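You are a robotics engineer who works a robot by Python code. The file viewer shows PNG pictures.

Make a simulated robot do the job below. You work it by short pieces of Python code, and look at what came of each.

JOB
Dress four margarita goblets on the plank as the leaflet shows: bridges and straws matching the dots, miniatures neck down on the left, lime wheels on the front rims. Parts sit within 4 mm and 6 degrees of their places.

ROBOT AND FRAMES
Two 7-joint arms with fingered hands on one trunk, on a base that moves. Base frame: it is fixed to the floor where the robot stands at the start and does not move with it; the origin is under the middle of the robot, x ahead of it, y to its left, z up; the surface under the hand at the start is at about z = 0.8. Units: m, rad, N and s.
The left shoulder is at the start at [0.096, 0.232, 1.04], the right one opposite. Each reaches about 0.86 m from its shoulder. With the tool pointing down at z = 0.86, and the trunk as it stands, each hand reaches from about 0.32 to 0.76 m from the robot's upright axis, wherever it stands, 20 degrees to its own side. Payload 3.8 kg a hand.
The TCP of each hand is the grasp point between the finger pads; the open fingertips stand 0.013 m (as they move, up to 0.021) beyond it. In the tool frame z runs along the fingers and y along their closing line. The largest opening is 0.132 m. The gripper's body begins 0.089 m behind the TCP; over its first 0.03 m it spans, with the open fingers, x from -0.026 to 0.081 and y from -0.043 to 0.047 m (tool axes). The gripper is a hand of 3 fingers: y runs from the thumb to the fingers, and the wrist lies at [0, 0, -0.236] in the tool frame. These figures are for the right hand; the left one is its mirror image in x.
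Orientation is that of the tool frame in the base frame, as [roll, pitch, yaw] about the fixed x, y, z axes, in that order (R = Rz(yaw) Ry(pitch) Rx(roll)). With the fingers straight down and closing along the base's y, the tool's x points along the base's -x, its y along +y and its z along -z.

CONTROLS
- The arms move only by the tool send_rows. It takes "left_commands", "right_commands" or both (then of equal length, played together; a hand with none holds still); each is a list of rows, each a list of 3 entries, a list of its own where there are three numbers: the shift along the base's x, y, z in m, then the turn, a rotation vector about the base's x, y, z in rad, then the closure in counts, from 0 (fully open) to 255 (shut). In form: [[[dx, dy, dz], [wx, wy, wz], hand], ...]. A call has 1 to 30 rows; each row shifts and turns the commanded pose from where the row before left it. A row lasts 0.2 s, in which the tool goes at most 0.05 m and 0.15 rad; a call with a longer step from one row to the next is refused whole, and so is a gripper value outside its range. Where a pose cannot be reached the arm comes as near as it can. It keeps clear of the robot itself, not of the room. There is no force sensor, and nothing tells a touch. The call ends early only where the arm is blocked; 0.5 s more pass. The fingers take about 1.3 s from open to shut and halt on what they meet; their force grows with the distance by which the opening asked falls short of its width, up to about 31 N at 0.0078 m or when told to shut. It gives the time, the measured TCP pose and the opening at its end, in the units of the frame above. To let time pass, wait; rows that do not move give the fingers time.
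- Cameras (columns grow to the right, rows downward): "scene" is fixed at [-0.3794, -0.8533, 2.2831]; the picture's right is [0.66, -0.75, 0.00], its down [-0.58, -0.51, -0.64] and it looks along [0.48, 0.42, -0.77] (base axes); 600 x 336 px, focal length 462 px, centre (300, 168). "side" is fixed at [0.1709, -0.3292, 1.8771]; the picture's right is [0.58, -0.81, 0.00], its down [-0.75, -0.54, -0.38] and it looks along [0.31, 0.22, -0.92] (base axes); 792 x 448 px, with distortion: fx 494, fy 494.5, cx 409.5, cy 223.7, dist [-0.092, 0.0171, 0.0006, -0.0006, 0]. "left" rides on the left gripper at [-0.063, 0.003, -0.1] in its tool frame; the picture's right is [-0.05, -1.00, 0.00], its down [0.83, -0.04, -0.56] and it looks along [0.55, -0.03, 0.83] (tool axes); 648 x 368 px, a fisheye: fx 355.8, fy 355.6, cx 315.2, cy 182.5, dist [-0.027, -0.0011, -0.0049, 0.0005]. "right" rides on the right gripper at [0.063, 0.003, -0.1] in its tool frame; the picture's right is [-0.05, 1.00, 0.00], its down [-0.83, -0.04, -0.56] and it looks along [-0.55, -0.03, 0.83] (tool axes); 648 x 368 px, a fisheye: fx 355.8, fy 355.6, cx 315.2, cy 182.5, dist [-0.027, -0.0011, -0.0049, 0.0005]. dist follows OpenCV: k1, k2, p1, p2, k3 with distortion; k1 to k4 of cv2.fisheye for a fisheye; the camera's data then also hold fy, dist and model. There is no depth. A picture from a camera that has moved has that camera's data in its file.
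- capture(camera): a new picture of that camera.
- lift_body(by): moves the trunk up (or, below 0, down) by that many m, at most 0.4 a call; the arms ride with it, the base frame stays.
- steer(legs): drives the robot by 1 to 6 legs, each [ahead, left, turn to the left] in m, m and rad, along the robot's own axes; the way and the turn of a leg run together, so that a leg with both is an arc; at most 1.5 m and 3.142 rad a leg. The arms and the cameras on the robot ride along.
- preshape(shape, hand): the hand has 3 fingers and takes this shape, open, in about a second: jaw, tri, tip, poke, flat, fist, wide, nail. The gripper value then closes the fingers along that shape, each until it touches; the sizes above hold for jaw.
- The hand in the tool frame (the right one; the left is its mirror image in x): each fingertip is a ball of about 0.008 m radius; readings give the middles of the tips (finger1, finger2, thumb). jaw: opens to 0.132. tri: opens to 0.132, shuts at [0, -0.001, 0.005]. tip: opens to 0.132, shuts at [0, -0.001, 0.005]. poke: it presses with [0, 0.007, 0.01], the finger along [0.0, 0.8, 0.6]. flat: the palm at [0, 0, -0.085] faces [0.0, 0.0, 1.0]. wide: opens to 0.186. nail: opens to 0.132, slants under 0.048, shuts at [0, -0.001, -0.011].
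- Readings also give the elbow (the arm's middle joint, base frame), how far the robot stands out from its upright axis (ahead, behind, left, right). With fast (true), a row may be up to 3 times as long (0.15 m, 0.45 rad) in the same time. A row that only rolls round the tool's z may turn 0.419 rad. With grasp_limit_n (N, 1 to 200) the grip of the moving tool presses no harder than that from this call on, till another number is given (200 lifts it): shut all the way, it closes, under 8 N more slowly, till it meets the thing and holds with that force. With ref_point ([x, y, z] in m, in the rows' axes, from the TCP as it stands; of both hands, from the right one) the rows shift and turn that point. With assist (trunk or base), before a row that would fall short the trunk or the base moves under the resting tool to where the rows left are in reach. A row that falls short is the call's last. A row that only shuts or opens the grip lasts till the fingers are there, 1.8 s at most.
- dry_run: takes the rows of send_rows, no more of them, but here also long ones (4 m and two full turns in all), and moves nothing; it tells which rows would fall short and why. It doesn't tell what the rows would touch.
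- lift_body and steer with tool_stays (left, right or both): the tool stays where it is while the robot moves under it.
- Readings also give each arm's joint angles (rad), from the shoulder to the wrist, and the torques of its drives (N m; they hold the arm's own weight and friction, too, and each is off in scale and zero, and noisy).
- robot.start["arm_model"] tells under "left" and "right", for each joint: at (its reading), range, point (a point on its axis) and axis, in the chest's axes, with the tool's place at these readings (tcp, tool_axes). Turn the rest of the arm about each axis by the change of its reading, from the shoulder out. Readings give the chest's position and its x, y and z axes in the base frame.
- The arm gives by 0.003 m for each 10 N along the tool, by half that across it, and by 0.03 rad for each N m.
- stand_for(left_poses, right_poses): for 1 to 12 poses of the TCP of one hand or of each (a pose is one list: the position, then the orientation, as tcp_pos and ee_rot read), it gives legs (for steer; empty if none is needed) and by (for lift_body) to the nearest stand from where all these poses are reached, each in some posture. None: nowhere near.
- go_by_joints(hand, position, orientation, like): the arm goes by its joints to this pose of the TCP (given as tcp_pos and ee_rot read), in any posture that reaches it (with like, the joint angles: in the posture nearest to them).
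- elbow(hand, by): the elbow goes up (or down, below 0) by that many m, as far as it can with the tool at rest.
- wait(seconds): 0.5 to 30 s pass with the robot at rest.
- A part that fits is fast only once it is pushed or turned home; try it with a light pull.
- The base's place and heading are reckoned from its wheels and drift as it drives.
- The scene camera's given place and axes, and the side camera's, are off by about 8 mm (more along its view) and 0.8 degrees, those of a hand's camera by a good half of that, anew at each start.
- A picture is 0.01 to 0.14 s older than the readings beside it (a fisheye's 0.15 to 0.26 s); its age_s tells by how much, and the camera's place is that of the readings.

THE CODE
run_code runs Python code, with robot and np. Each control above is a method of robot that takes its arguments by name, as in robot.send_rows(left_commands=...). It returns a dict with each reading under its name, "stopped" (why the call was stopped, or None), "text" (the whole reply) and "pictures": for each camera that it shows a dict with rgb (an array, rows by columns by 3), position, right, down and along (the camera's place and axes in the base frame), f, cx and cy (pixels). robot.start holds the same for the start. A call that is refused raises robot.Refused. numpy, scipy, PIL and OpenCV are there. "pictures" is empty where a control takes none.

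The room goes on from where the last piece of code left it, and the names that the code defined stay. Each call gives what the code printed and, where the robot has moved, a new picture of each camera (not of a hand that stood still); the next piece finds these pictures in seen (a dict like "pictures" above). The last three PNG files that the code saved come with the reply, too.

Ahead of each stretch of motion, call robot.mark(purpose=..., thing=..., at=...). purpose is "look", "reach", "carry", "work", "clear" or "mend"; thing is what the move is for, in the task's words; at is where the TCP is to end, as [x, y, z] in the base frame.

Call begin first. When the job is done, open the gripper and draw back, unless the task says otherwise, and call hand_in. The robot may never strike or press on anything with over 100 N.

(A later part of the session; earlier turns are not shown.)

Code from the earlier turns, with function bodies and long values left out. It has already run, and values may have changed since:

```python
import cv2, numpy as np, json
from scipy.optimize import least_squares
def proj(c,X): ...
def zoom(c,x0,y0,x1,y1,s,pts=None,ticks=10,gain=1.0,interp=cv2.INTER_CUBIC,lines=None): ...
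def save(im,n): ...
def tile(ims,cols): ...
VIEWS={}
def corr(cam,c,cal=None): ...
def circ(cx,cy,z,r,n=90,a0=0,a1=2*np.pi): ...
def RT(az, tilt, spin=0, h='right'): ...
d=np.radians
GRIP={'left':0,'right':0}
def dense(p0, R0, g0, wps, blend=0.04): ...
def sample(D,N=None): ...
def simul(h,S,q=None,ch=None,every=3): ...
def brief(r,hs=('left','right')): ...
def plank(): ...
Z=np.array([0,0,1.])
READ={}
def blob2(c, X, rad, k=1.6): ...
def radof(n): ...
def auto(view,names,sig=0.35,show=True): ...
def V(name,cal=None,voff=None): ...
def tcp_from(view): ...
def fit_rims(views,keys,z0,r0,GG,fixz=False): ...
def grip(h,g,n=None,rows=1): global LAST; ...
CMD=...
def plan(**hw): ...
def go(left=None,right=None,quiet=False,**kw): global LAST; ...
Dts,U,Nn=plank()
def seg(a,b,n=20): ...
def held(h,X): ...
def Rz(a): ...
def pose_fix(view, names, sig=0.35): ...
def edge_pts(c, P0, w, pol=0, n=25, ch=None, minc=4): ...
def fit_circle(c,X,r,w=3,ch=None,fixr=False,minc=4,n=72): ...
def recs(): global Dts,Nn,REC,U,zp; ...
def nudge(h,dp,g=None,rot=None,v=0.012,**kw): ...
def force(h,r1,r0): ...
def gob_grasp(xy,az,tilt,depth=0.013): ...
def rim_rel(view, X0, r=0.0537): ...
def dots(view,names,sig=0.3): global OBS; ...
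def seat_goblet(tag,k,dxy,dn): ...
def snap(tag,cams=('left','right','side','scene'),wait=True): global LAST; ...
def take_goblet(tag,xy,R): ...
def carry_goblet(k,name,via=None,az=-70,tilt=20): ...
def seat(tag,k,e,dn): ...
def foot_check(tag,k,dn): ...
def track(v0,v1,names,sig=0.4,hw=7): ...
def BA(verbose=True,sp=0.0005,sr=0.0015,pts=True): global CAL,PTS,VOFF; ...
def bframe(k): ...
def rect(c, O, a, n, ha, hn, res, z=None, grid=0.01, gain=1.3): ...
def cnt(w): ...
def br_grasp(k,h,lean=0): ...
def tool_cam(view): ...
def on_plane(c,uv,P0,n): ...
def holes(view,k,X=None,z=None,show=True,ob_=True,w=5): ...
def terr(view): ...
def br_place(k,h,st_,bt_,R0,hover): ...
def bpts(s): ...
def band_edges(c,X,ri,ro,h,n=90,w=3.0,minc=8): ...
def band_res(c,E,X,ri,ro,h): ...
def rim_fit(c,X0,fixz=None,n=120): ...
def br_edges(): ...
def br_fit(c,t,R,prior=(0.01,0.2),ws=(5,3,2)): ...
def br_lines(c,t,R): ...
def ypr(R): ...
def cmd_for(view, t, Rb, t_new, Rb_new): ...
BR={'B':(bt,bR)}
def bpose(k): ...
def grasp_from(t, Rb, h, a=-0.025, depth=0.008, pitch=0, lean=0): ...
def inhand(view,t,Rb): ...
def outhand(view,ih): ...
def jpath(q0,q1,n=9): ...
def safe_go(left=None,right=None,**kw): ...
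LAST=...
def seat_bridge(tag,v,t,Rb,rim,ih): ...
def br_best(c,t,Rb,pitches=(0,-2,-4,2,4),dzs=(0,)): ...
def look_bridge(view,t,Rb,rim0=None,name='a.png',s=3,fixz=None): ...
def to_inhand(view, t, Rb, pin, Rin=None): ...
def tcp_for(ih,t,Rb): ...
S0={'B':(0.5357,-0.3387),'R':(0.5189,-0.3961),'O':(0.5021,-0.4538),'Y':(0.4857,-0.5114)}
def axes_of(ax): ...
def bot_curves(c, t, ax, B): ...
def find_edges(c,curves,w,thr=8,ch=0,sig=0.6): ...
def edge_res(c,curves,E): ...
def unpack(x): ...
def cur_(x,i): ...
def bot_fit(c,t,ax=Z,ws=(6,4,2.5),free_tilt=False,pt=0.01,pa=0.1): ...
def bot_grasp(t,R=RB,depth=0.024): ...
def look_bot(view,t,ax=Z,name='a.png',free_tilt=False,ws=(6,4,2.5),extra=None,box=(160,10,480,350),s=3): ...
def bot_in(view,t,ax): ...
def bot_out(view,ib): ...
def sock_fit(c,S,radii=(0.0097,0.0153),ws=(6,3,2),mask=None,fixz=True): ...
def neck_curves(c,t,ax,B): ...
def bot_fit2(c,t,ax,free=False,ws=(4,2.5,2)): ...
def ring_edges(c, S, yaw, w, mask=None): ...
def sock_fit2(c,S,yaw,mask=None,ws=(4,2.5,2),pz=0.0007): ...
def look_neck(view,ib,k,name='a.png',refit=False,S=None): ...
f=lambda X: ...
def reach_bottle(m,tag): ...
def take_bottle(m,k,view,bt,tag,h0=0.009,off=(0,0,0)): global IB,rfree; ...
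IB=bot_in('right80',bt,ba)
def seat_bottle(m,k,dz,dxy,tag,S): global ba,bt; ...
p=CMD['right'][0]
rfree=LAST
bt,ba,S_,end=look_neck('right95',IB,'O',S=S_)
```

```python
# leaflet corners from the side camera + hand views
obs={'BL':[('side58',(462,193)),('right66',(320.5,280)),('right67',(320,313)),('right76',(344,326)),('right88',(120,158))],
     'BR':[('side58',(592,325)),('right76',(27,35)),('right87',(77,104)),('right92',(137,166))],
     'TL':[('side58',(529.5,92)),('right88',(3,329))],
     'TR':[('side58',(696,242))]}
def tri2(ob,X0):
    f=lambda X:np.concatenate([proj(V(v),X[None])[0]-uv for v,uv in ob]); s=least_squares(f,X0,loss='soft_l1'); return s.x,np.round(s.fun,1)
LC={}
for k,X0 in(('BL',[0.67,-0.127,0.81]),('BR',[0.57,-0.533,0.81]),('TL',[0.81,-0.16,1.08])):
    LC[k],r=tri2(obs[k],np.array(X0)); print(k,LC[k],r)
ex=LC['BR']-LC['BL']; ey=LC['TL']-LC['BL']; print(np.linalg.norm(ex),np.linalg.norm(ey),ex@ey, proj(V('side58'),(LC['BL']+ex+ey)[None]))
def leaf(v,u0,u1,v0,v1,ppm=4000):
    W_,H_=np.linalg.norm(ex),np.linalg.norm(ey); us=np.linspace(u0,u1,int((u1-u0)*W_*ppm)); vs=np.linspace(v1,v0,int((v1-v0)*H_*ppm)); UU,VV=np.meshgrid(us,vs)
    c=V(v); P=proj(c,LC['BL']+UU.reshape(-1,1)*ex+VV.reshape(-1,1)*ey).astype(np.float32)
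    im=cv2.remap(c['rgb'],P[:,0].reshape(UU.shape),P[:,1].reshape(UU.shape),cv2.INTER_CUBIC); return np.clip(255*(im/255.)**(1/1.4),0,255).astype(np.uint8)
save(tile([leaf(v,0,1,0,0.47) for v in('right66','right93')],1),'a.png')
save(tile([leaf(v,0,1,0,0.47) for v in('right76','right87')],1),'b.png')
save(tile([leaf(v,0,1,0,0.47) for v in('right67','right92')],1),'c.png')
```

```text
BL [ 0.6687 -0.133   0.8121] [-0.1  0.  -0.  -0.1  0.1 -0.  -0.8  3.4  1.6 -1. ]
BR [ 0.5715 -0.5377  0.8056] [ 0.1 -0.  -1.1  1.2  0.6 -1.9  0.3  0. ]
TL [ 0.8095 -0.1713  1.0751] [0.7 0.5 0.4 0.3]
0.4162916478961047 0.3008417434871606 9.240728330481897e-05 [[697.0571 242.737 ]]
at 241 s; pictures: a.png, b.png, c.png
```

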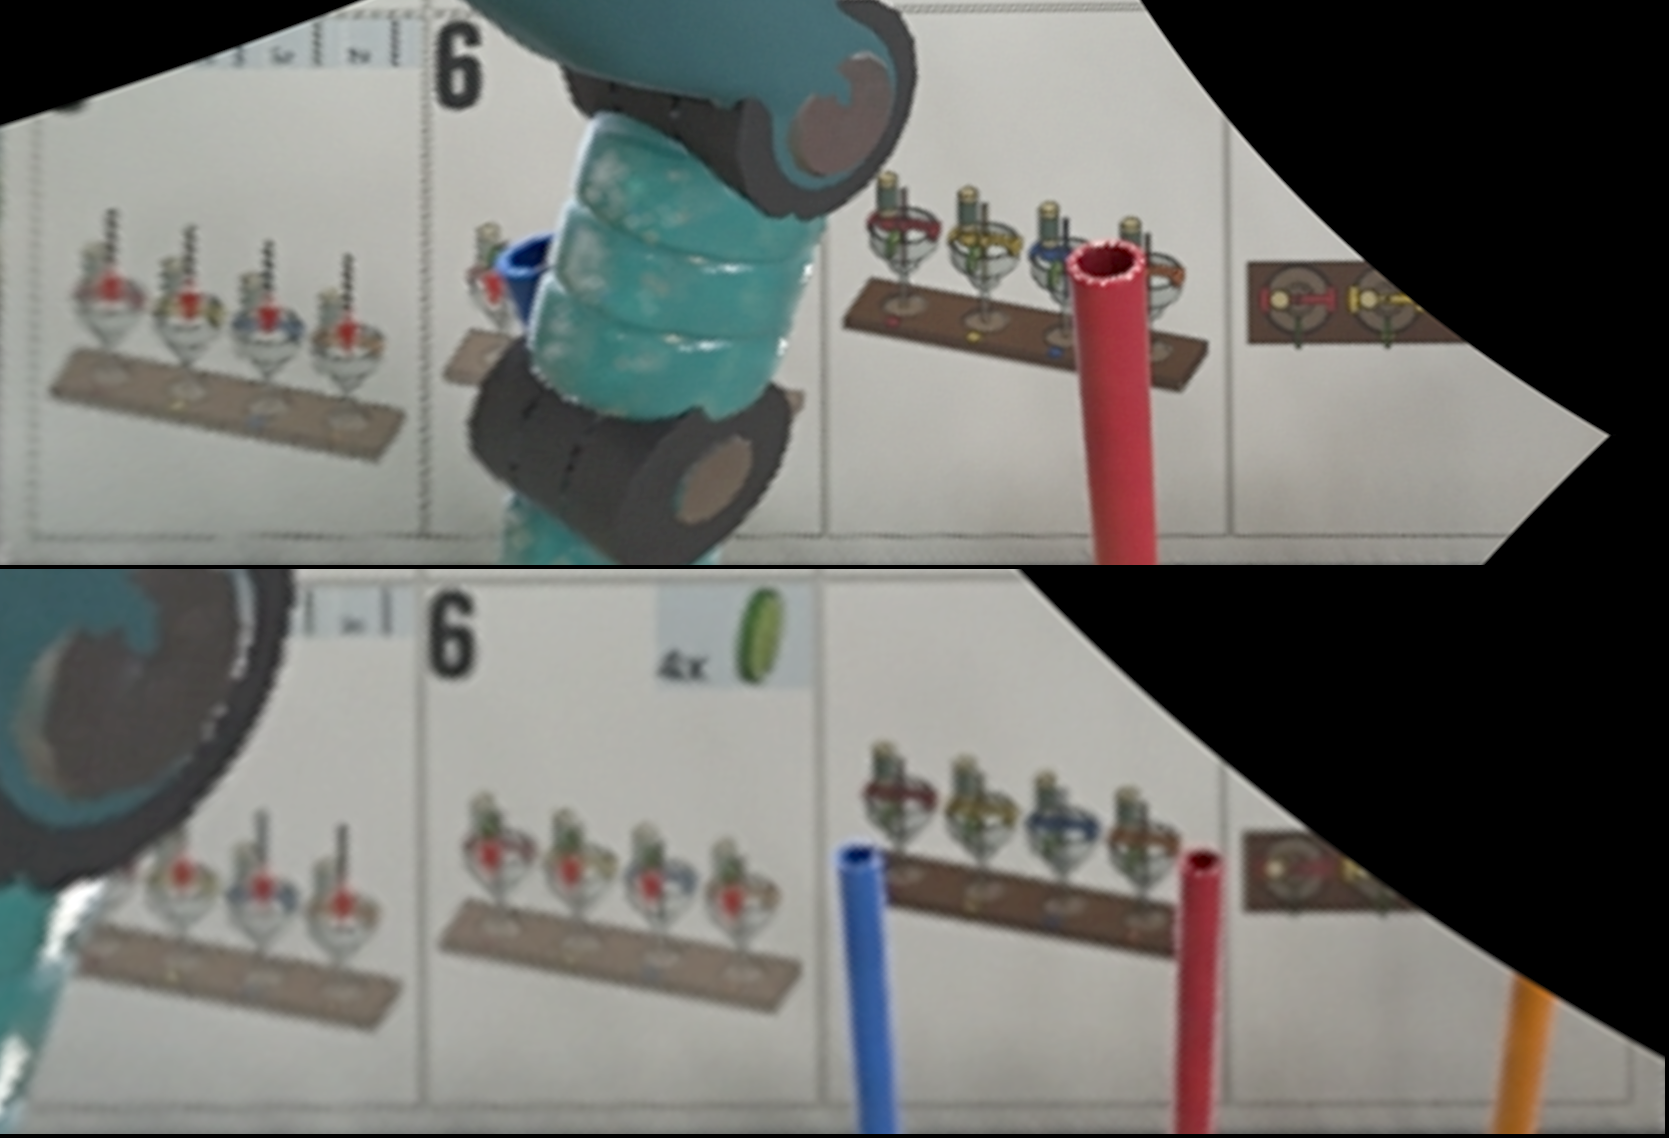

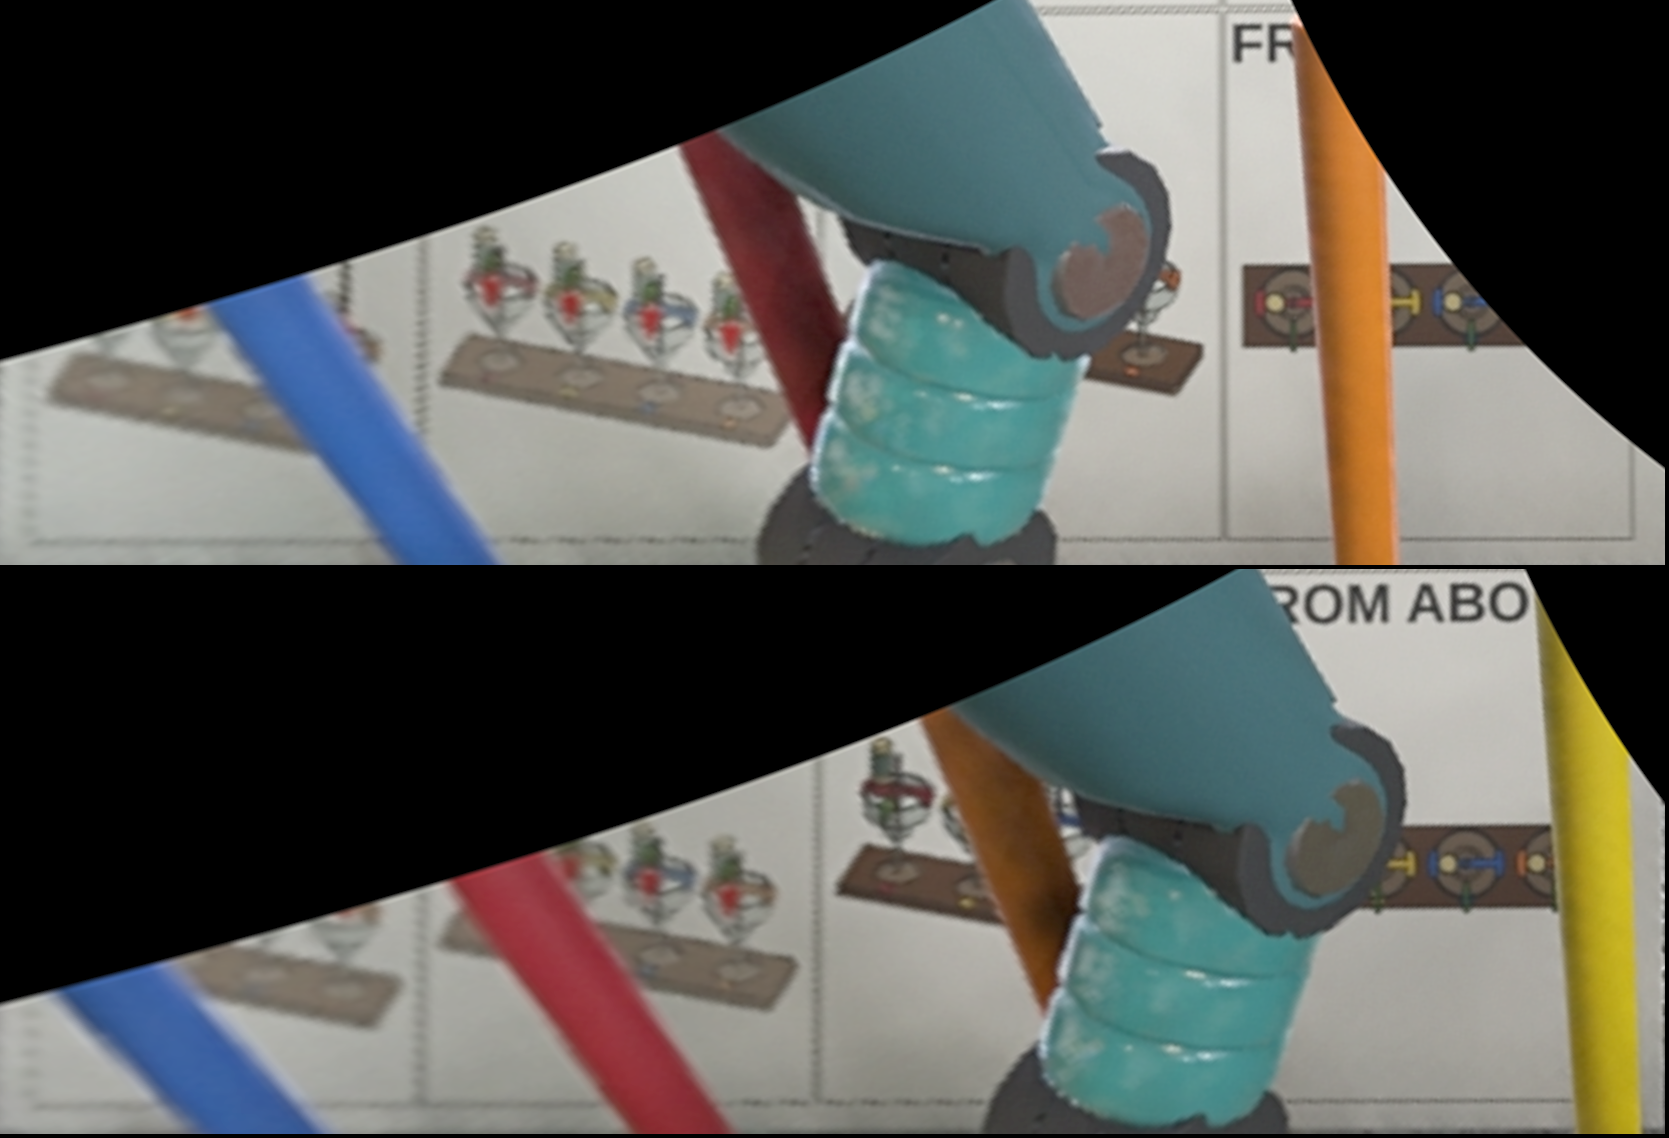

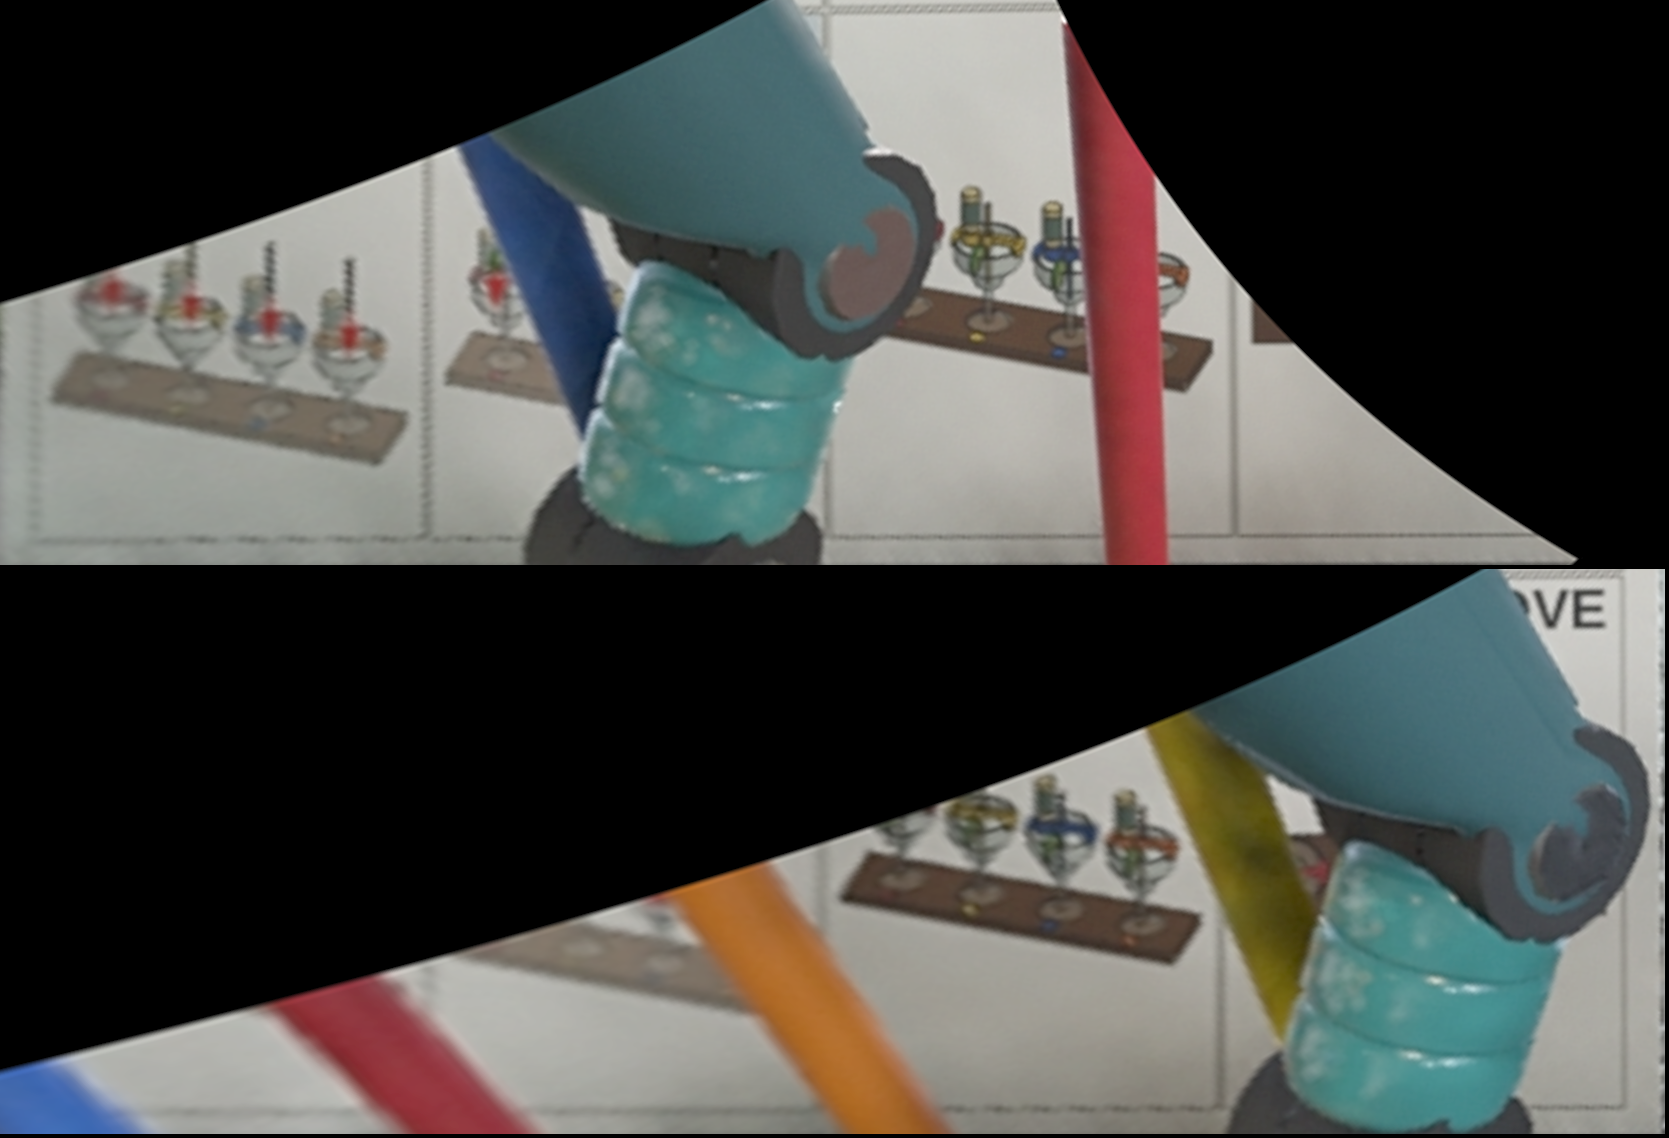

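```python
RS=0.00375
def cyl_curves(c,t,ax,r,d0,d1,n=24):
    e1,e2,ax=axes_of(np.array(ax,float)); v=c['position']-t; vx,vy=v@e1,v@e2; a0=np.arctan2(vy,vx); al=np.arccos(min(1,r/np.hypot(vx,vy)))
    return [(t+r*(np.cos(a0+s*al)*e1+np.sin(a0+s*al)*e2)-np.outer(np.linspace(d0,d1,n),ax),None) for s in(-1,1)]
ST={k:np.r_[np.array(S0[k])+[-0.0012,0.0005],0.958] for k in S0}
use={'B':['right76','right87','right92','right93','right96r','right61'],'R':['right66','right67','right87','right92','right93','right96r'],'O':['right76','right92','right93','right94'],'Y':['right87','right92','right96r']}
ims=[]
for k in 'BROY':
    CS=[corr(*VIEWS[v]) for v in use[k]]; n=len(CS); x=np.r_[ST[k][:2],0,0,RS,np.zeros(3*n)]
    cv_=lambda y,i:cyl_curves(CS[i],np.r_[y[:2],0.958]+y[5+3*i:8+3*i],[y[2],y[3],1],y[4],0.006,0.112,40)
    for w in(5,3,2):
        ES=[find_edges(CS[i],cv_(x,i),w,thr=14) for i in range(n)]
        s=least_squares(lambda y:np.r_[np.concatenate([edge_res(CS[i],cv_(y,i),ES[i]) for i in range(n)]),y[5:]/0.0007,y[2:4]/0.02],x,loss='cauchy',f_scale=0.5,x_scale=0.001); x=s.x
    print(k,np.round(x[:2],4),'tilt',np.round(np.degrees(x[2:4]),2),'r',round(x[4],5),[len(e) for e in ES],np.median(np.abs(s.fun))); ST[k][:2]=x[:2]
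for k,v,uv in(('R','right66',(62,167)),('B','right93',(54,150)),('R','right93',(15,101)),('B','right96r',(37,175.5))):
    c=corr(*VIEWS[v]); zs=np.linspace(0.94,0.98,401); P=proj(c,np.c_[np.tile(ST[k][:2],(401,1)),zs]); j=np.argmin(np.linalg.norm(P-uv,axis=1)); print(k,v,zs[j],P[j]-uv)
RSt=RT(d(76),d(12),np.pi)
q=np.array(LAST['right_joint angles']); pp,RR=CMD['right']; pp=pp+0.06*Z
for k in 'RYBO':
    pg=ST[k]-0.005*Z; ps=BR[k][0]+0.15*Z
    S=sample(dense(pp,RR,0,[dict(p=pg+0.08*Z,R=RSt),dict(p=pg),dict(p=pg+0.09*Z),dict(p=ps+0.015*Z+0.08*Nn),dict(p=ps+0.01*Z),dict(p=ps-0.09*Z)]))
    print(k); q=simul('right',S,q,every=5); pp,RR=ps-0.04*Z,RSt
```

```text
B [ 0.5361 -0.3373] tilt [-0.14 -0.  ] r 0.00367 [55, 49, 38, 80, 78, 47] 0.18637721838466909
R [ 0.5184 -0.3958] tilt [-0.1   0.12] r 0.00359 [78, 66, 55, 49, 80, 74] 0.2523061430500576
O [ 0.5027 -0.4528] tilt [0.04 0.1 ] r 0.0038 [68, 56, 62, 57] 0.19299597086161052
Y [ 0.4865 -0.5103] tilt [0.17 0.11] r 0.00384 [68, 35, 0] 0.14844234056814565
R right66 0.9597 [-0.3954 -0.162 ]
B right93 0.9588 [0.1681 0.0811]
R right93 0.9601 [-0.9661 -1.0096]
B right96r 0.9561 [1.565  1.0018]
R
right 0 err 0.000 [ 0.332 -0.26   1.097] q [ 1.36  1.61 -0.73  2.25 -1.15  1.6   1.66] elb [ 0.15 -0.53  1.26] wr [ 0.31 -0.29  1.33]
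right 5 err 0.000 [ 0.503 -0.385  1.035] q [ 1.27  1.36 -0.84  1.43 -1.38  1.64  0.66] elb [ 0.21 -0.51  1.21] wr [ 0.49 -0.43  1.27]
right 10 err 0.000 [ 0.51  -0.305  1.063] q [ 1.38  1.25 -0.85  1.5  -1.39  1.69  0.85] elb [ 0.24 -0.48  1.21] wr [ 0.5  -0.35  1.29]
right 15 err 0.000 [ 0.489 -0.09   1.111] q [ 1.65  0.86 -0.92  1.57 -1.42  1.73  1.35] elb [ 0.32 -0.37  1.23] wr [ 0.48 -0.14  1.34]
right 20 err 0.000 [0.457 0.121 1.156] q [ 1.95  0.34 -0.99  1.16 -1.45  1.71  1.53] elb [ 0.34 -0.19  1.28] wr [0.44 0.07 1.39]
right 24 err 0.000 [0.39  0.142 1.053] q [ 1.79  0.33 -1.08  1.53 -1.56  1.56  1.82] elb [ 0.35 -0.2   1.22] wr [0.38 0.09 1.28]
Y
right 0 err 0.000 [0.394 0.117 1.101] q [ 1.84  0.41 -1.02  1.55 -1.48  1.64  1.8 ] elb [ 0.35 -0.22  1.25] wr [0.38 0.07 1.33]
right 5 err 0.000 [ 0.426 -0.103  1.077] q [ 1.54  0.98 -0.89  1.89 -1.4   1.66  1.51] elb [ 0.3  -0.41  1.22] wr [ 0.41 -0.15  1.31]
right 10 err 0.000 [ 0.459 -0.323  1.053] q [ 1.25  1.41 -0.78  1.72 -1.33  1.64  0.89] elb [ 0.19 -0.52  1.21] wr [ 0.45 -0.37  1.28]
right 15 err 0.000 [ 0.486 -0.51   0.986] q [ 1.1   1.43 -0.82  1.17 -1.37  1.6   0.25] elb [ 0.18 -0.53  1.19] wr [ 0.47 -0.56  1.22]
right 20 err 0.000 [ 0.472 -0.364  1.077] q [ 1.29  1.42 -0.77  1.57 -1.32  1.71  0.75] elb [ 0.19 -0.52  1.22] wr [ 0.46 -0.41  1.31]
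right 25 err 0.000 [ 0.451 -0.146  1.127] q [ 1.59  1.05 -0.84  1.75 -1.33  1.76  1.36] elb [ 0.29 -0.42  1.24] wr [ 0.44 -0.19  1.36]
right 30 err 0.000 [0.36  0.003 1.122] q [ 1.75  0.74 -0.91  1.92 -1.35  1.69  1.86] elb [ 0.34 -0.33  1.25] wr [ 0.35 -0.04  1.35]
right 32 err 0.000 [0.36  0.003 1.053] q [ 1.63  0.73 -0.99  2.01 -1.48  1.6   1.88] elb [ 0.34 -0.33  1.21] wr [ 0.35 -0.04  1.28]
B
right 0 err 0.000 [ 0.37  -0.018  1.099] q [ 1.68  0.79 -0.92  1.96 -1.38  1.66  1.81] elb [ 0.33 -0.35  1.24] wr [ 0.36 -0.07  1.33]
right 5 err 0.000 [ 0.468 -0.207  1.06 ] q [ 1.41  1.16 -0.85  1.77 -1.4   1.66  1.18] elb [ 0.26 -0.46  1.21] wr [ 0.46 -0.25  1.29]
right 10 err 0.000 [ 0.536 -0.337  0.991] q [ 1.27  1.2  -0.88  1.37 -1.47  1.58  0.69] elb [ 0.24 -0.48  1.18] wr [ 0.52 -0.38  1.22]
right 15 err 0.000 [ 0.45  -0.211  1.121] q [ 1.51  1.2  -0.8   1.77 -1.3   1.76  1.22] elb [ 0.26 -0.47  1.24] wr [ 0.44 -0.26  1.35]
right 20 err 0.000 [ 0.332 -0.137  1.076] q [ 1.47  1.19 -0.8   2.26 -1.28  1.61  1.69] elb [ 0.26 -0.47  1.23] wr [ 0.32 -0.18  1.31]
right 21 err 0.000 [ 0.332 -0.137  1.052] q [ 1.42  1.18 -0.82  2.29 -1.34  1.58  1.69] elb [ 0.26 -0.47  1.21] wr [ 0.32 -0.18  1.28]
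O
right 0 err 0.000 [ 0.343 -0.157  1.098] q [ 1.48  1.24 -0.76  2.2  -1.22  1.65  1.6 ] elb [ 0.25 -0.48  1.24] wr [ 0.33 -0.2   1.33]
right 5 err 0.000 [ 0.444 -0.345  1.057] q [ 1.2   1.48 -0.74  1.74 -1.3   1.63  0.84] elb [ 0.17 -0.53  1.22] wr [ 0.43 -0.39  1.29]
right 10 err 0.000 [ 0.502 -0.452  1.016] q [ 1.18  1.39 -0.8   1.27 -1.4   1.65  0.43] elb [ 0.2  -0.52  1.2 ] wr [ 0.49 -0.5   1.25]
right 15 err 0.000 [ 0.403 -0.313  1.14 ] q [ 1.35  1.52 -0.67  1.84 -1.16  1.78  1.02] elb [ 0.17 -0.52  1.25] wr [ 0.39 -0.36  1.37]
right 20 err 0.000 [ 0.306 -0.271  1.053] q [ 1.11  1.75 -0.65  2.34 -1.14  1.41  1.2 ] elb [ 0.1  -0.55  1.26] wr [ 0.29 -0.32  1.28]
at 241 s; pictures: none, as the robot has not moved
```

```python
for k in ST: ST[k][2]=0.959
ST['R'][:2]=[0.5190,-0.3953]
p=CMD['right'][0]; pg=ST['R']-0.007*Z-RSt@np.array([0,-0.0007,0.005])
robot.mark(purpose='reach',thing='red straw',at=list(pg))
W=[dict(p=p+0.065*Z,v=0.025,b=0.012),dict(p=pg+[-0.02,0.012,0.125],R=RSt,g=cnt(0.07),v=0.047,b=0.05),dict(p=pg+0.07*Z,g=cnt(0.08),v=0.035)]
safe_go(right=W)
LAST=robot.preshape(shape='tip',hand='right'); GRIP['right']=0; brief(LAST,['right'])
snap('97',('right',),wait=False)
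```

```text
right rows 10 err mm [ 0.4 -0.2  3. ] deg [-0.   -0.15  0.21]
t 243.5 stopped None chest [-0.0128, -0.001, 1.1785] base [-0.0019, 0.0017, -0.0]
right [0.5185, -0.3963, 1.0299] [-3.139, 0.21, -1.811] open 0.078 tips [[0.0117, 0.0484, 0.0055], [-0.0114, 0.048, 0.0048], [-0.0001, -0.049, 0.0037]] 
   q [1.262, 1.309, -0.815, 1.323, -1.422, 1.67, 0.562] tq [13.29, 8.83, 5.92, 0.77, 0.03, -0.15, 0.05] elb [0.2181, -0.5003, 1.1991]
t 244.4 stopped None chest [-0.0127, -0.001, 1.1785] base [-0.0019, 0.0017, -0.0]
right [0.5185, -0.3963, 1.0299] [-3.141, 0.209, -1.814] open 0.1306 tips [[0.0122, 0.0732, 0.0046], [-0.012, 0.0734, 0.0044], [0.0007, -0.0756, 0.0033]] 
   q [1.26, 1.311, -0.815, 1.326, -1.424, 1.669, 0.565] tq [13.88, 8.58, 5.97, 0.49, 0.15, -0.06, -0.02] elb [0.2181, -0.5003, 1.1991]
at 244 s; pictures: scene, right, side
```

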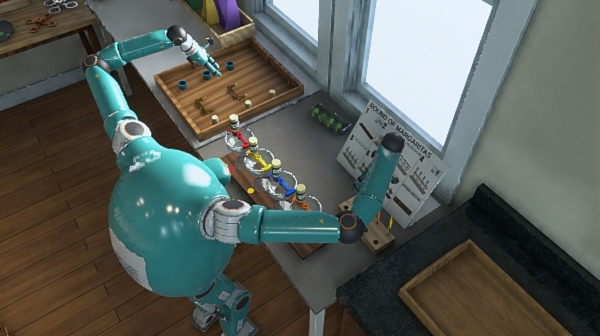

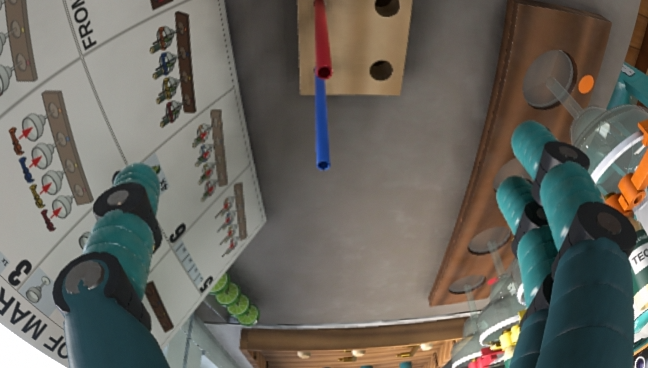

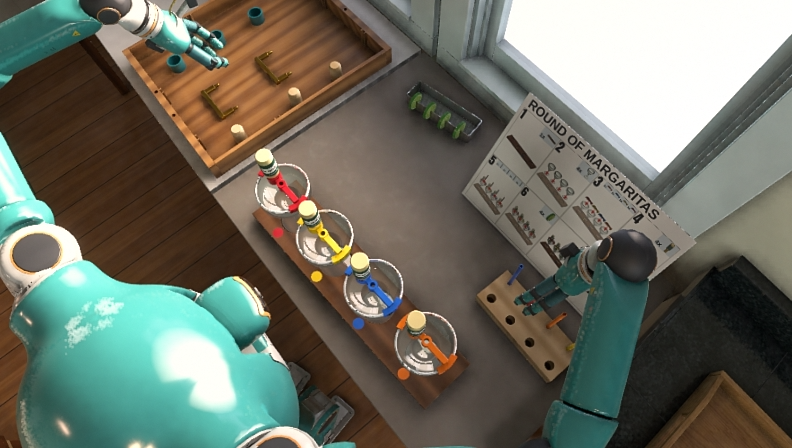

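```python
go(right=[dict(p=pg+0.028*Z,g=cnt(0.02),v=0.009)])
snap('98',('right',)); brief(LAST,['right'])
c=corr(*VIEWS['right98']); save(zoom(c,160,10,480,350,3,ticks=20,gain=1.3,lines=[proj(c,circ(*ST['R'],RS))]),'a.png')
```

```text
right rows 6 err mm [0.5 1.3 0. ] deg [-0.03 -0.03  0.06]
t 246.1 stopped None chest [-0.0102, 0.0007, 1.178] base [-0.0019, 0.0017, -0.0]
right [0.5186, -0.3948, 0.9849] [-3.141, 0.209, -1.814] open 0.0381 tips [[0.0114, 0.0223, 0.0061], [-0.0112, 0.0207, 0.0066], [-0.0003, -0.0348, 0.0049]] 
   q [1.21, 1.316, -0.864, 1.356, -1.422, 1.566, 0.557] tq [13.26, 9.23, 6.16, 0.48, 0.14, 0.0, 0.0] elb [0.217, -0.5065, 1.1874]
t 246.6 stopped None chest [-0.0103, 0.0007, 1.178] base [-0.0019, 0.0017, -0.0]
right [0.5183, -0.3952, 0.9854] [-3.141, 0.209, -1.814] open 0.0231 tips [[0.0121, 0.0172, 0.0061], [-0.0124, 0.0158, 0.0047], [0.0001, -0.0215, 0.0033]] 
   q [1.21, 1.316, -0.862, 1.358, -1.422, 1.567, 0.557] tq [13.69, 9.18, 6.09, 0.49, 0.12, -0.08, 0.01] elb [0.2136, -0.5046, 1.1864]
at 247 s; pictures: scene, right, side, a.png
```

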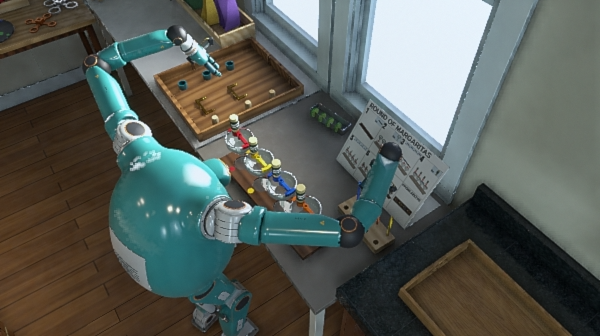

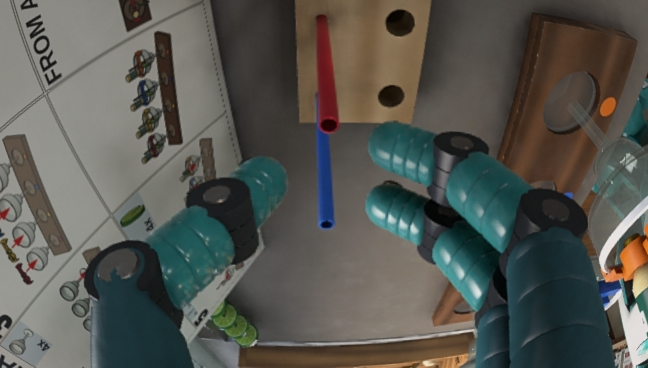

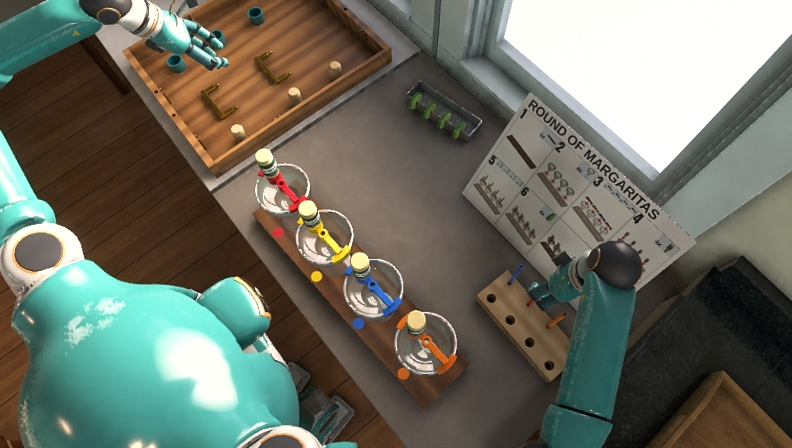

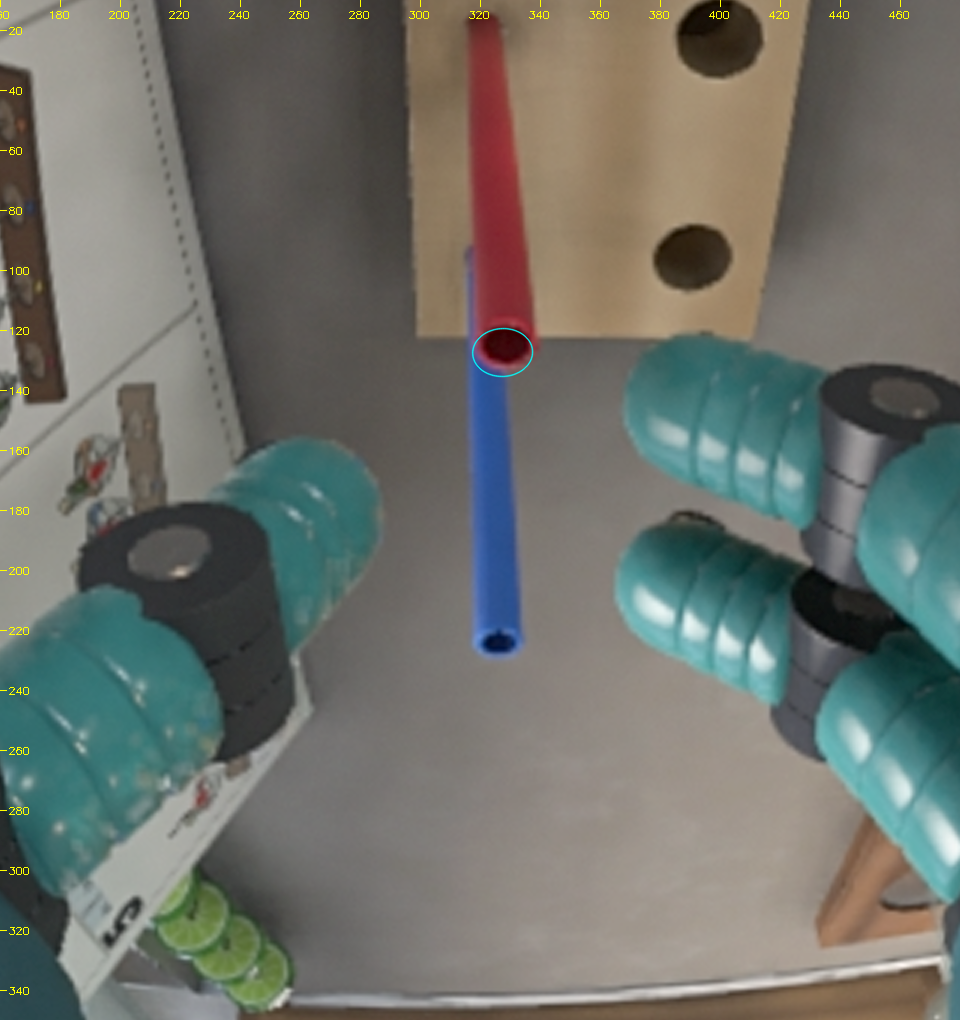

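```python
def straw_R(tilt=8,dz=0.0013):
    P=np.array([-0.012,0.0196,dz]); P/=np.linalg.norm(P); zt=np.array([0,0,1.]); zt=zt-P*(zt@P); zt/=np.linalg.norm(zt)
    A=np.stack([P,zt,np.cross(P,zt)],1); Pw=-np.array(Nn,float); Pw/=np.linalg.norm(Pw); zw=np.sin(d(tilt))*U-np.cos(d(tilt))*Z; zw/=np.linalg.norm(zw)
    M=np.stack([Pw,zw,np.cross(Pw,zw)],1)@A.T; u_,_,v_=np.linalg.svd(M); return u_@v_
RSt=straw_R(); print(RSt,np.degrees(np.arctan2(RSt[1,0],RSt[0,0])))
GP=np.array([-0.006,-0.0013,0.0047])     # pinch point in the tool frame
def top_fit(c,T,ws=(5,3,2),r=RS,zfix=True):
    # straw standing in the rack: outline and far arc of its top
    T=np.array(T,float); x=np.zeros(5)
    def cv_(y):
        t=T+y[:3]; ax=np.array([y[3],y[4],1]); v=c['position']-t; th=np.arctan2(v[1],v[0])+np.pi+np.linspace(-1.3,1.3,14)
        return cyl_curves(c,t,ax,r,0.002,0.11,36)+[(t+r*np.stack([np.cos(th),np.sin(th),0*th],1),None)]
    for w in ws:
        E=find_edges(c,cv_(x),w,thr=12)
        s=least_squares(lambda y:np.r_[edge_res(c,cv_(y),E),y[2]/0.002,y[3:]/0.01],x,loss='cauchy',f_scale=0.4,x_scale=0.001); x=s.x
    return T+x[:3],np.degrees(x[3:]),E,cv_(x),np.median(np.abs(s.fun[:-3]))
def look_top(view,T,name='a.png'):
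    c=corr(*VIEWS[view]); T,tl,E,cv_,md=top_fit(c,T); p,R=tcp_from(view)
    print(view,'top',T,'tilt',np.round(tl,2),len(E),'%.2f'%md,'grip pt in tool',np.round(1000*R.T@(T-0.009*Z-p),1),'tips',READ[view]['right_fingertips'])
    save(zoom(c,230,0,430,270,4,ticks=20,gain=1.3,lines=[proj(c,q[0]) for q in cv_],pts=E[:,2:4]),name); return T
T=look_top('right98',ST['R']+[0,-0.001,0])
```

```text
[[ 0.343  -0.9389 -0.0276]
 [-0.9276 -0.3432  0.1474]
 [-0.1479 -0.025  -0.9887]] -69.70846947501711
right98 top [ 0.5181 -0.3966  0.9581] tilt [-0.14 -0.01] 83 0.18 grip pt in tool [ 8.6  0.  36.1] tips [[0.0121, 0.0172, 0.0061], [-0.0124, 0.0158, 0.0047], [0.0001, -0.0215, 0.0033]]
at 247 s; pictures: a.png
```

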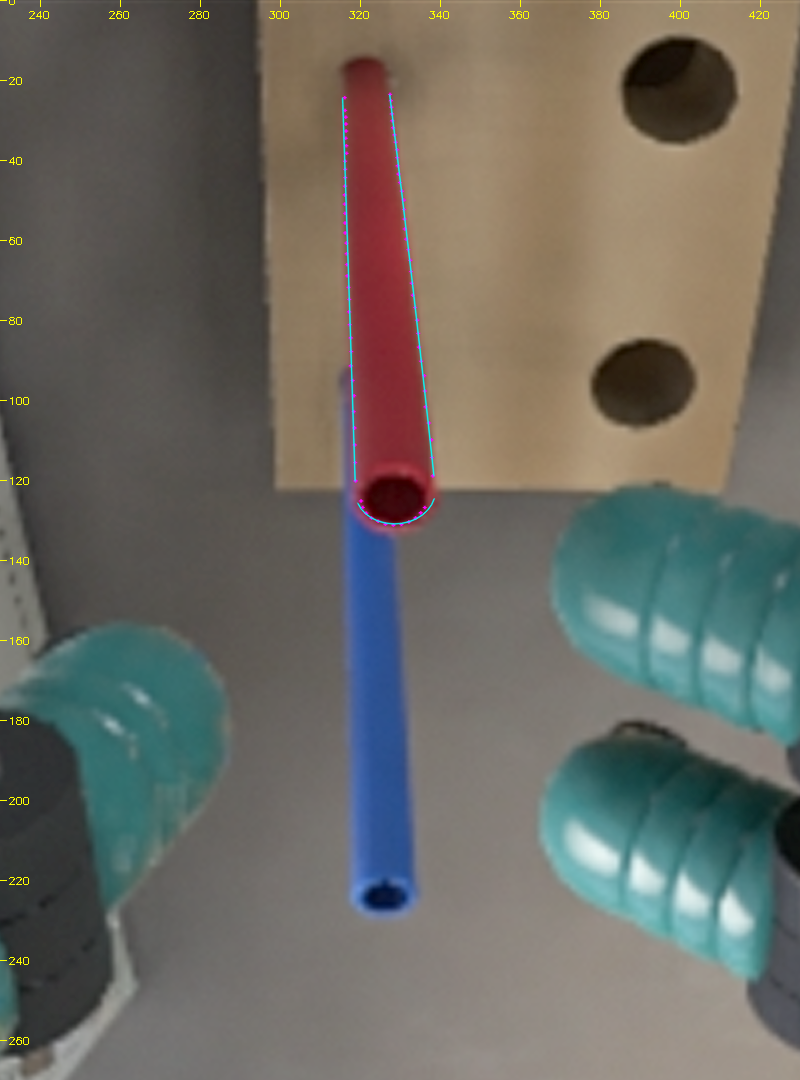

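```python
RIS=0.0029
def top_fit(c,T,ws=(5,3,2),r=RS):
    T=np.array(T,float); x=np.zeros(6); th=np.linspace(0,2*np.pi,24); rad=np.stack([np.cos(th),np.sin(th),0*th],1)
    def cv_(y):
        t=T+y[:3]; return cyl_curves(c,t,np.array([y[3],y[4],1]),r,0.002,0.11,36)+[(t+(RIS+y[5])*rad,rad)]
    for w in ws:
        E=find_edges(c,cv_(x),w,thr=10,ch=[1,1,1])
        s=least_squares(lambda y:np.r_[edge_res(c,cv_(y),E),y[2]/0.001,y[3:5]/0.01,y[5]/0.0005],x,loss='cauchy',f_scale=0.4,x_scale=0.001); x=s.x
    return T+x[:3],np.r_[np.degrees(x[3:5]),1000*(RIS+x[5])],E,cv_(x),np.median(np.abs(s.fun[:-4]))
T=look_top('right98',ST['R']+[0,-0.001,0])
ST['R']=T
pg=T-0.009*Z-RSt@GP; print(pg)
safe_go(right=[dict(p=pg+0.022*Z,R=RSt,v=0.02,b=0.003),dict(p=pg,v=0.012)],quiet=True)
snap('99',('right',)); print(terr('right99'))
T=look_top('right99',T,'b.png')
```

```text
right98 top [ 0.5182 -0.3963  0.959 ] tilt [-0.05 -0.03  2.95] 93 0.20 grip pt in tool [ 8.1 -0.1 35.3] tips [[0.0121, 0.0172, 0.0061], [-0.0124, 0.0158, 0.0047], [0.0001, -0.0215, 0.0033]]
[ 0.5192 -0.403   0.9537]
right rows 7 err mm [-0.1  0.2  0.5] deg [-0.01 -0.21 -0.05]
(array([0.0006, 0.0007, 0.0022]), array([-0.0001, -0.0054,  0.0011]))
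right99 top [ 0.5188 -0.3966  0.9597] tilt [-0.1  -0.12  3.11] 91 0.18 grip pt in tool [-4.9 -0.9  5.9] tips [[0.012, 0.0184, 0.0054], [-0.0124, 0.0183, 0.0044], [-0.0004, -0.0199, 0.004]]
at 249 s; pictures: scene, right, side, a.png, b.png
```

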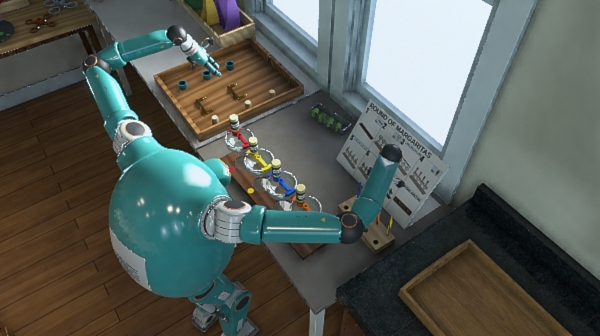

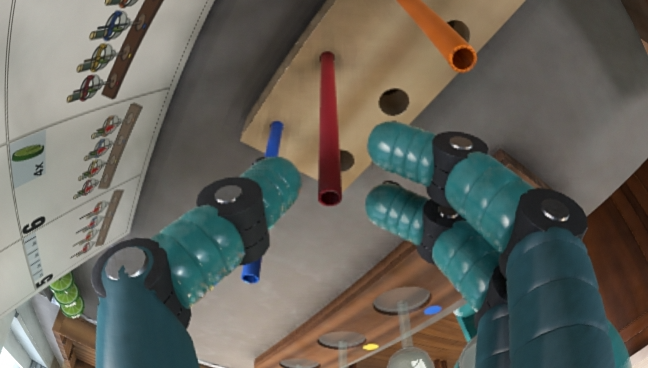

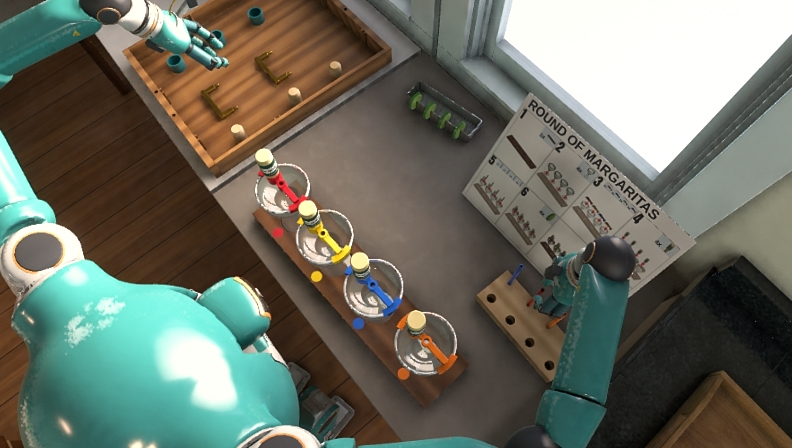

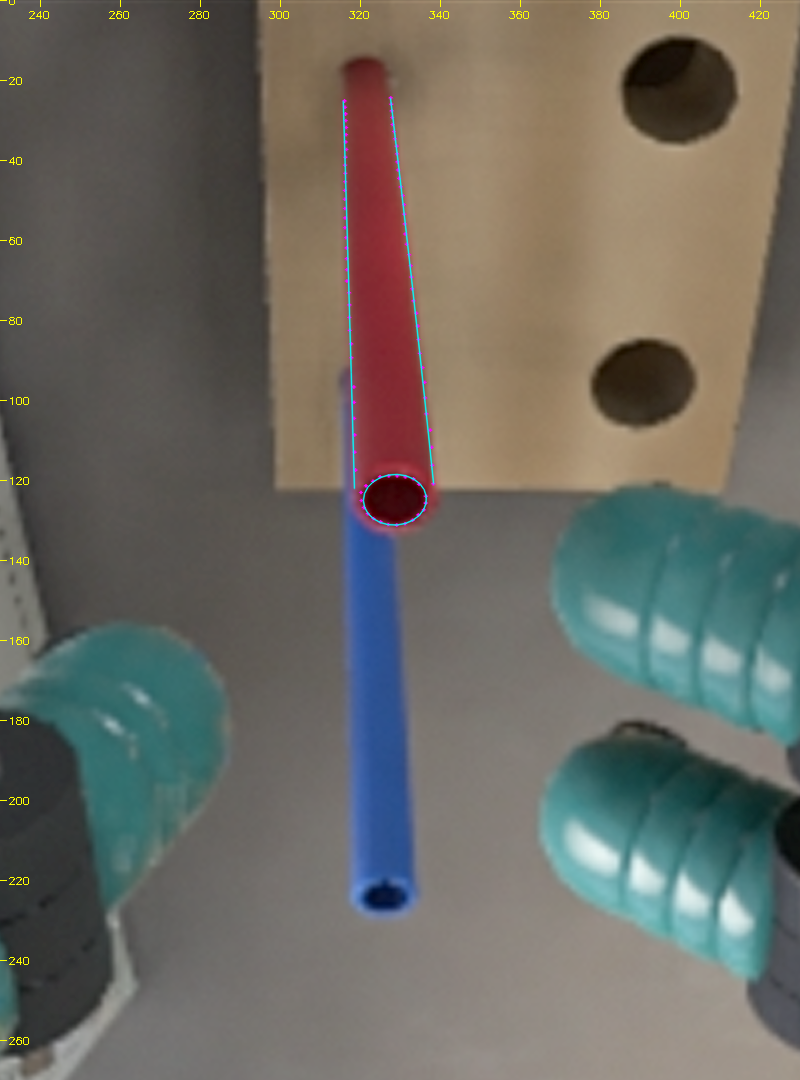

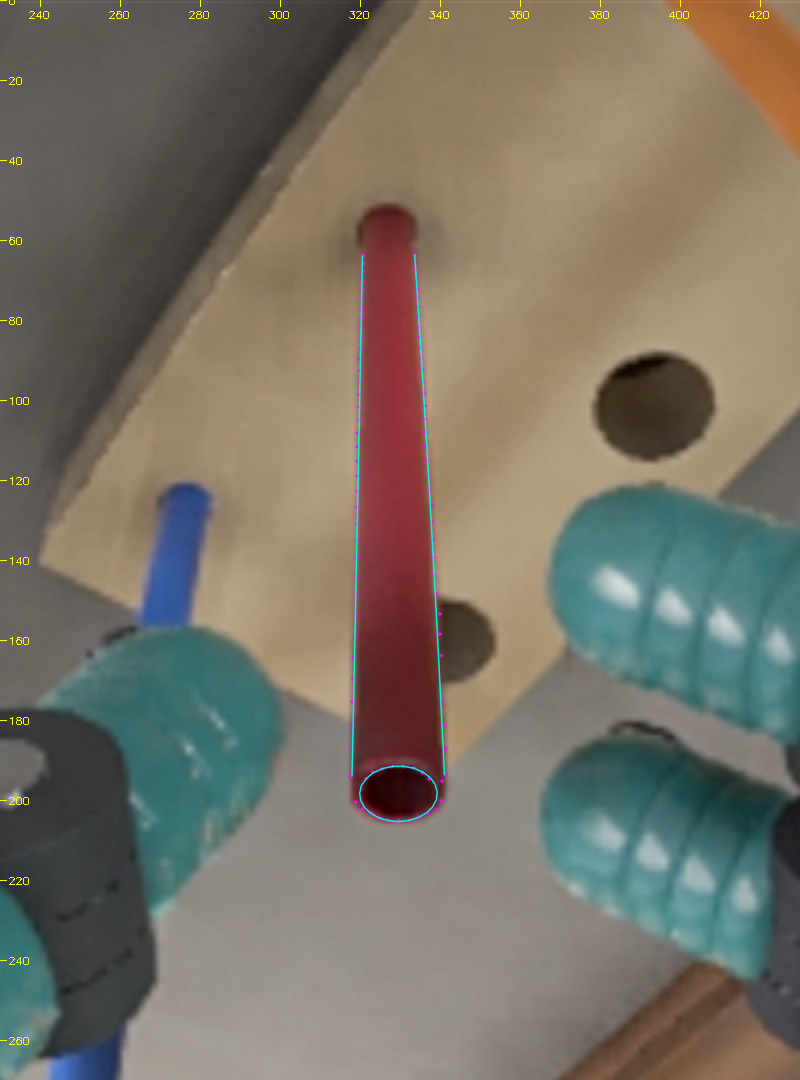

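```python
pn,Rn=to_inhand('right99',T-0.009*Z,None,[-0.0058,0.0003,0.005]); print(pn-CMD['right'][0])
go(right=[dict(p=pn,g=cnt(0.013))],quiet=True)
grip('right',255,4)
snap('100',('right',)); print(terr('right100'))
T=look_top('right100',T)
```

```text
[ 0.0014 -0.0003 -0.001 ]
right rows 1 err mm [0.7 0.5 1.6] deg [-0.05 -0.28 -0.06]
t 250.7 stopped None chest [-0.0102, 0.0007, 1.178] base [-0.0019, 0.0017, -0.0]
right [0.5213, -0.4028, 0.9544] [-3.112, 0.146, -1.217] open 0.0 tips [[0.0126, 0.0058, 0.0051], [-0.0114, 0.01, 0.0045], [0.0009, -0.0073, 0.0032]] 
   q [1.213, 1.237, -0.901, 1.265, -1.491, 1.613, -0.068] tq [13.96, 8.95, 5.89, 0.86, 0.09, -0.03, 0.02] elb [0.2328, -0.4882, 1.1751]
(array([0.0012, 0.0004, 0.0011]), array([-0.0001, -0.0035, -0.    ]))
right100 top [ 0.5176 -0.3975  0.9598] tilt [-0.71 -0.79  3.08] 73 0.18 grip pt in tool [-6.   2.2  3.9] tips [[0.0121, 0.0045, 0.004], [-0.0121, 0.0102, 0.0064], [0.0009, -0.0073, 0.0032]]
at 251 s; pictures: scene, right, side, a.png
```

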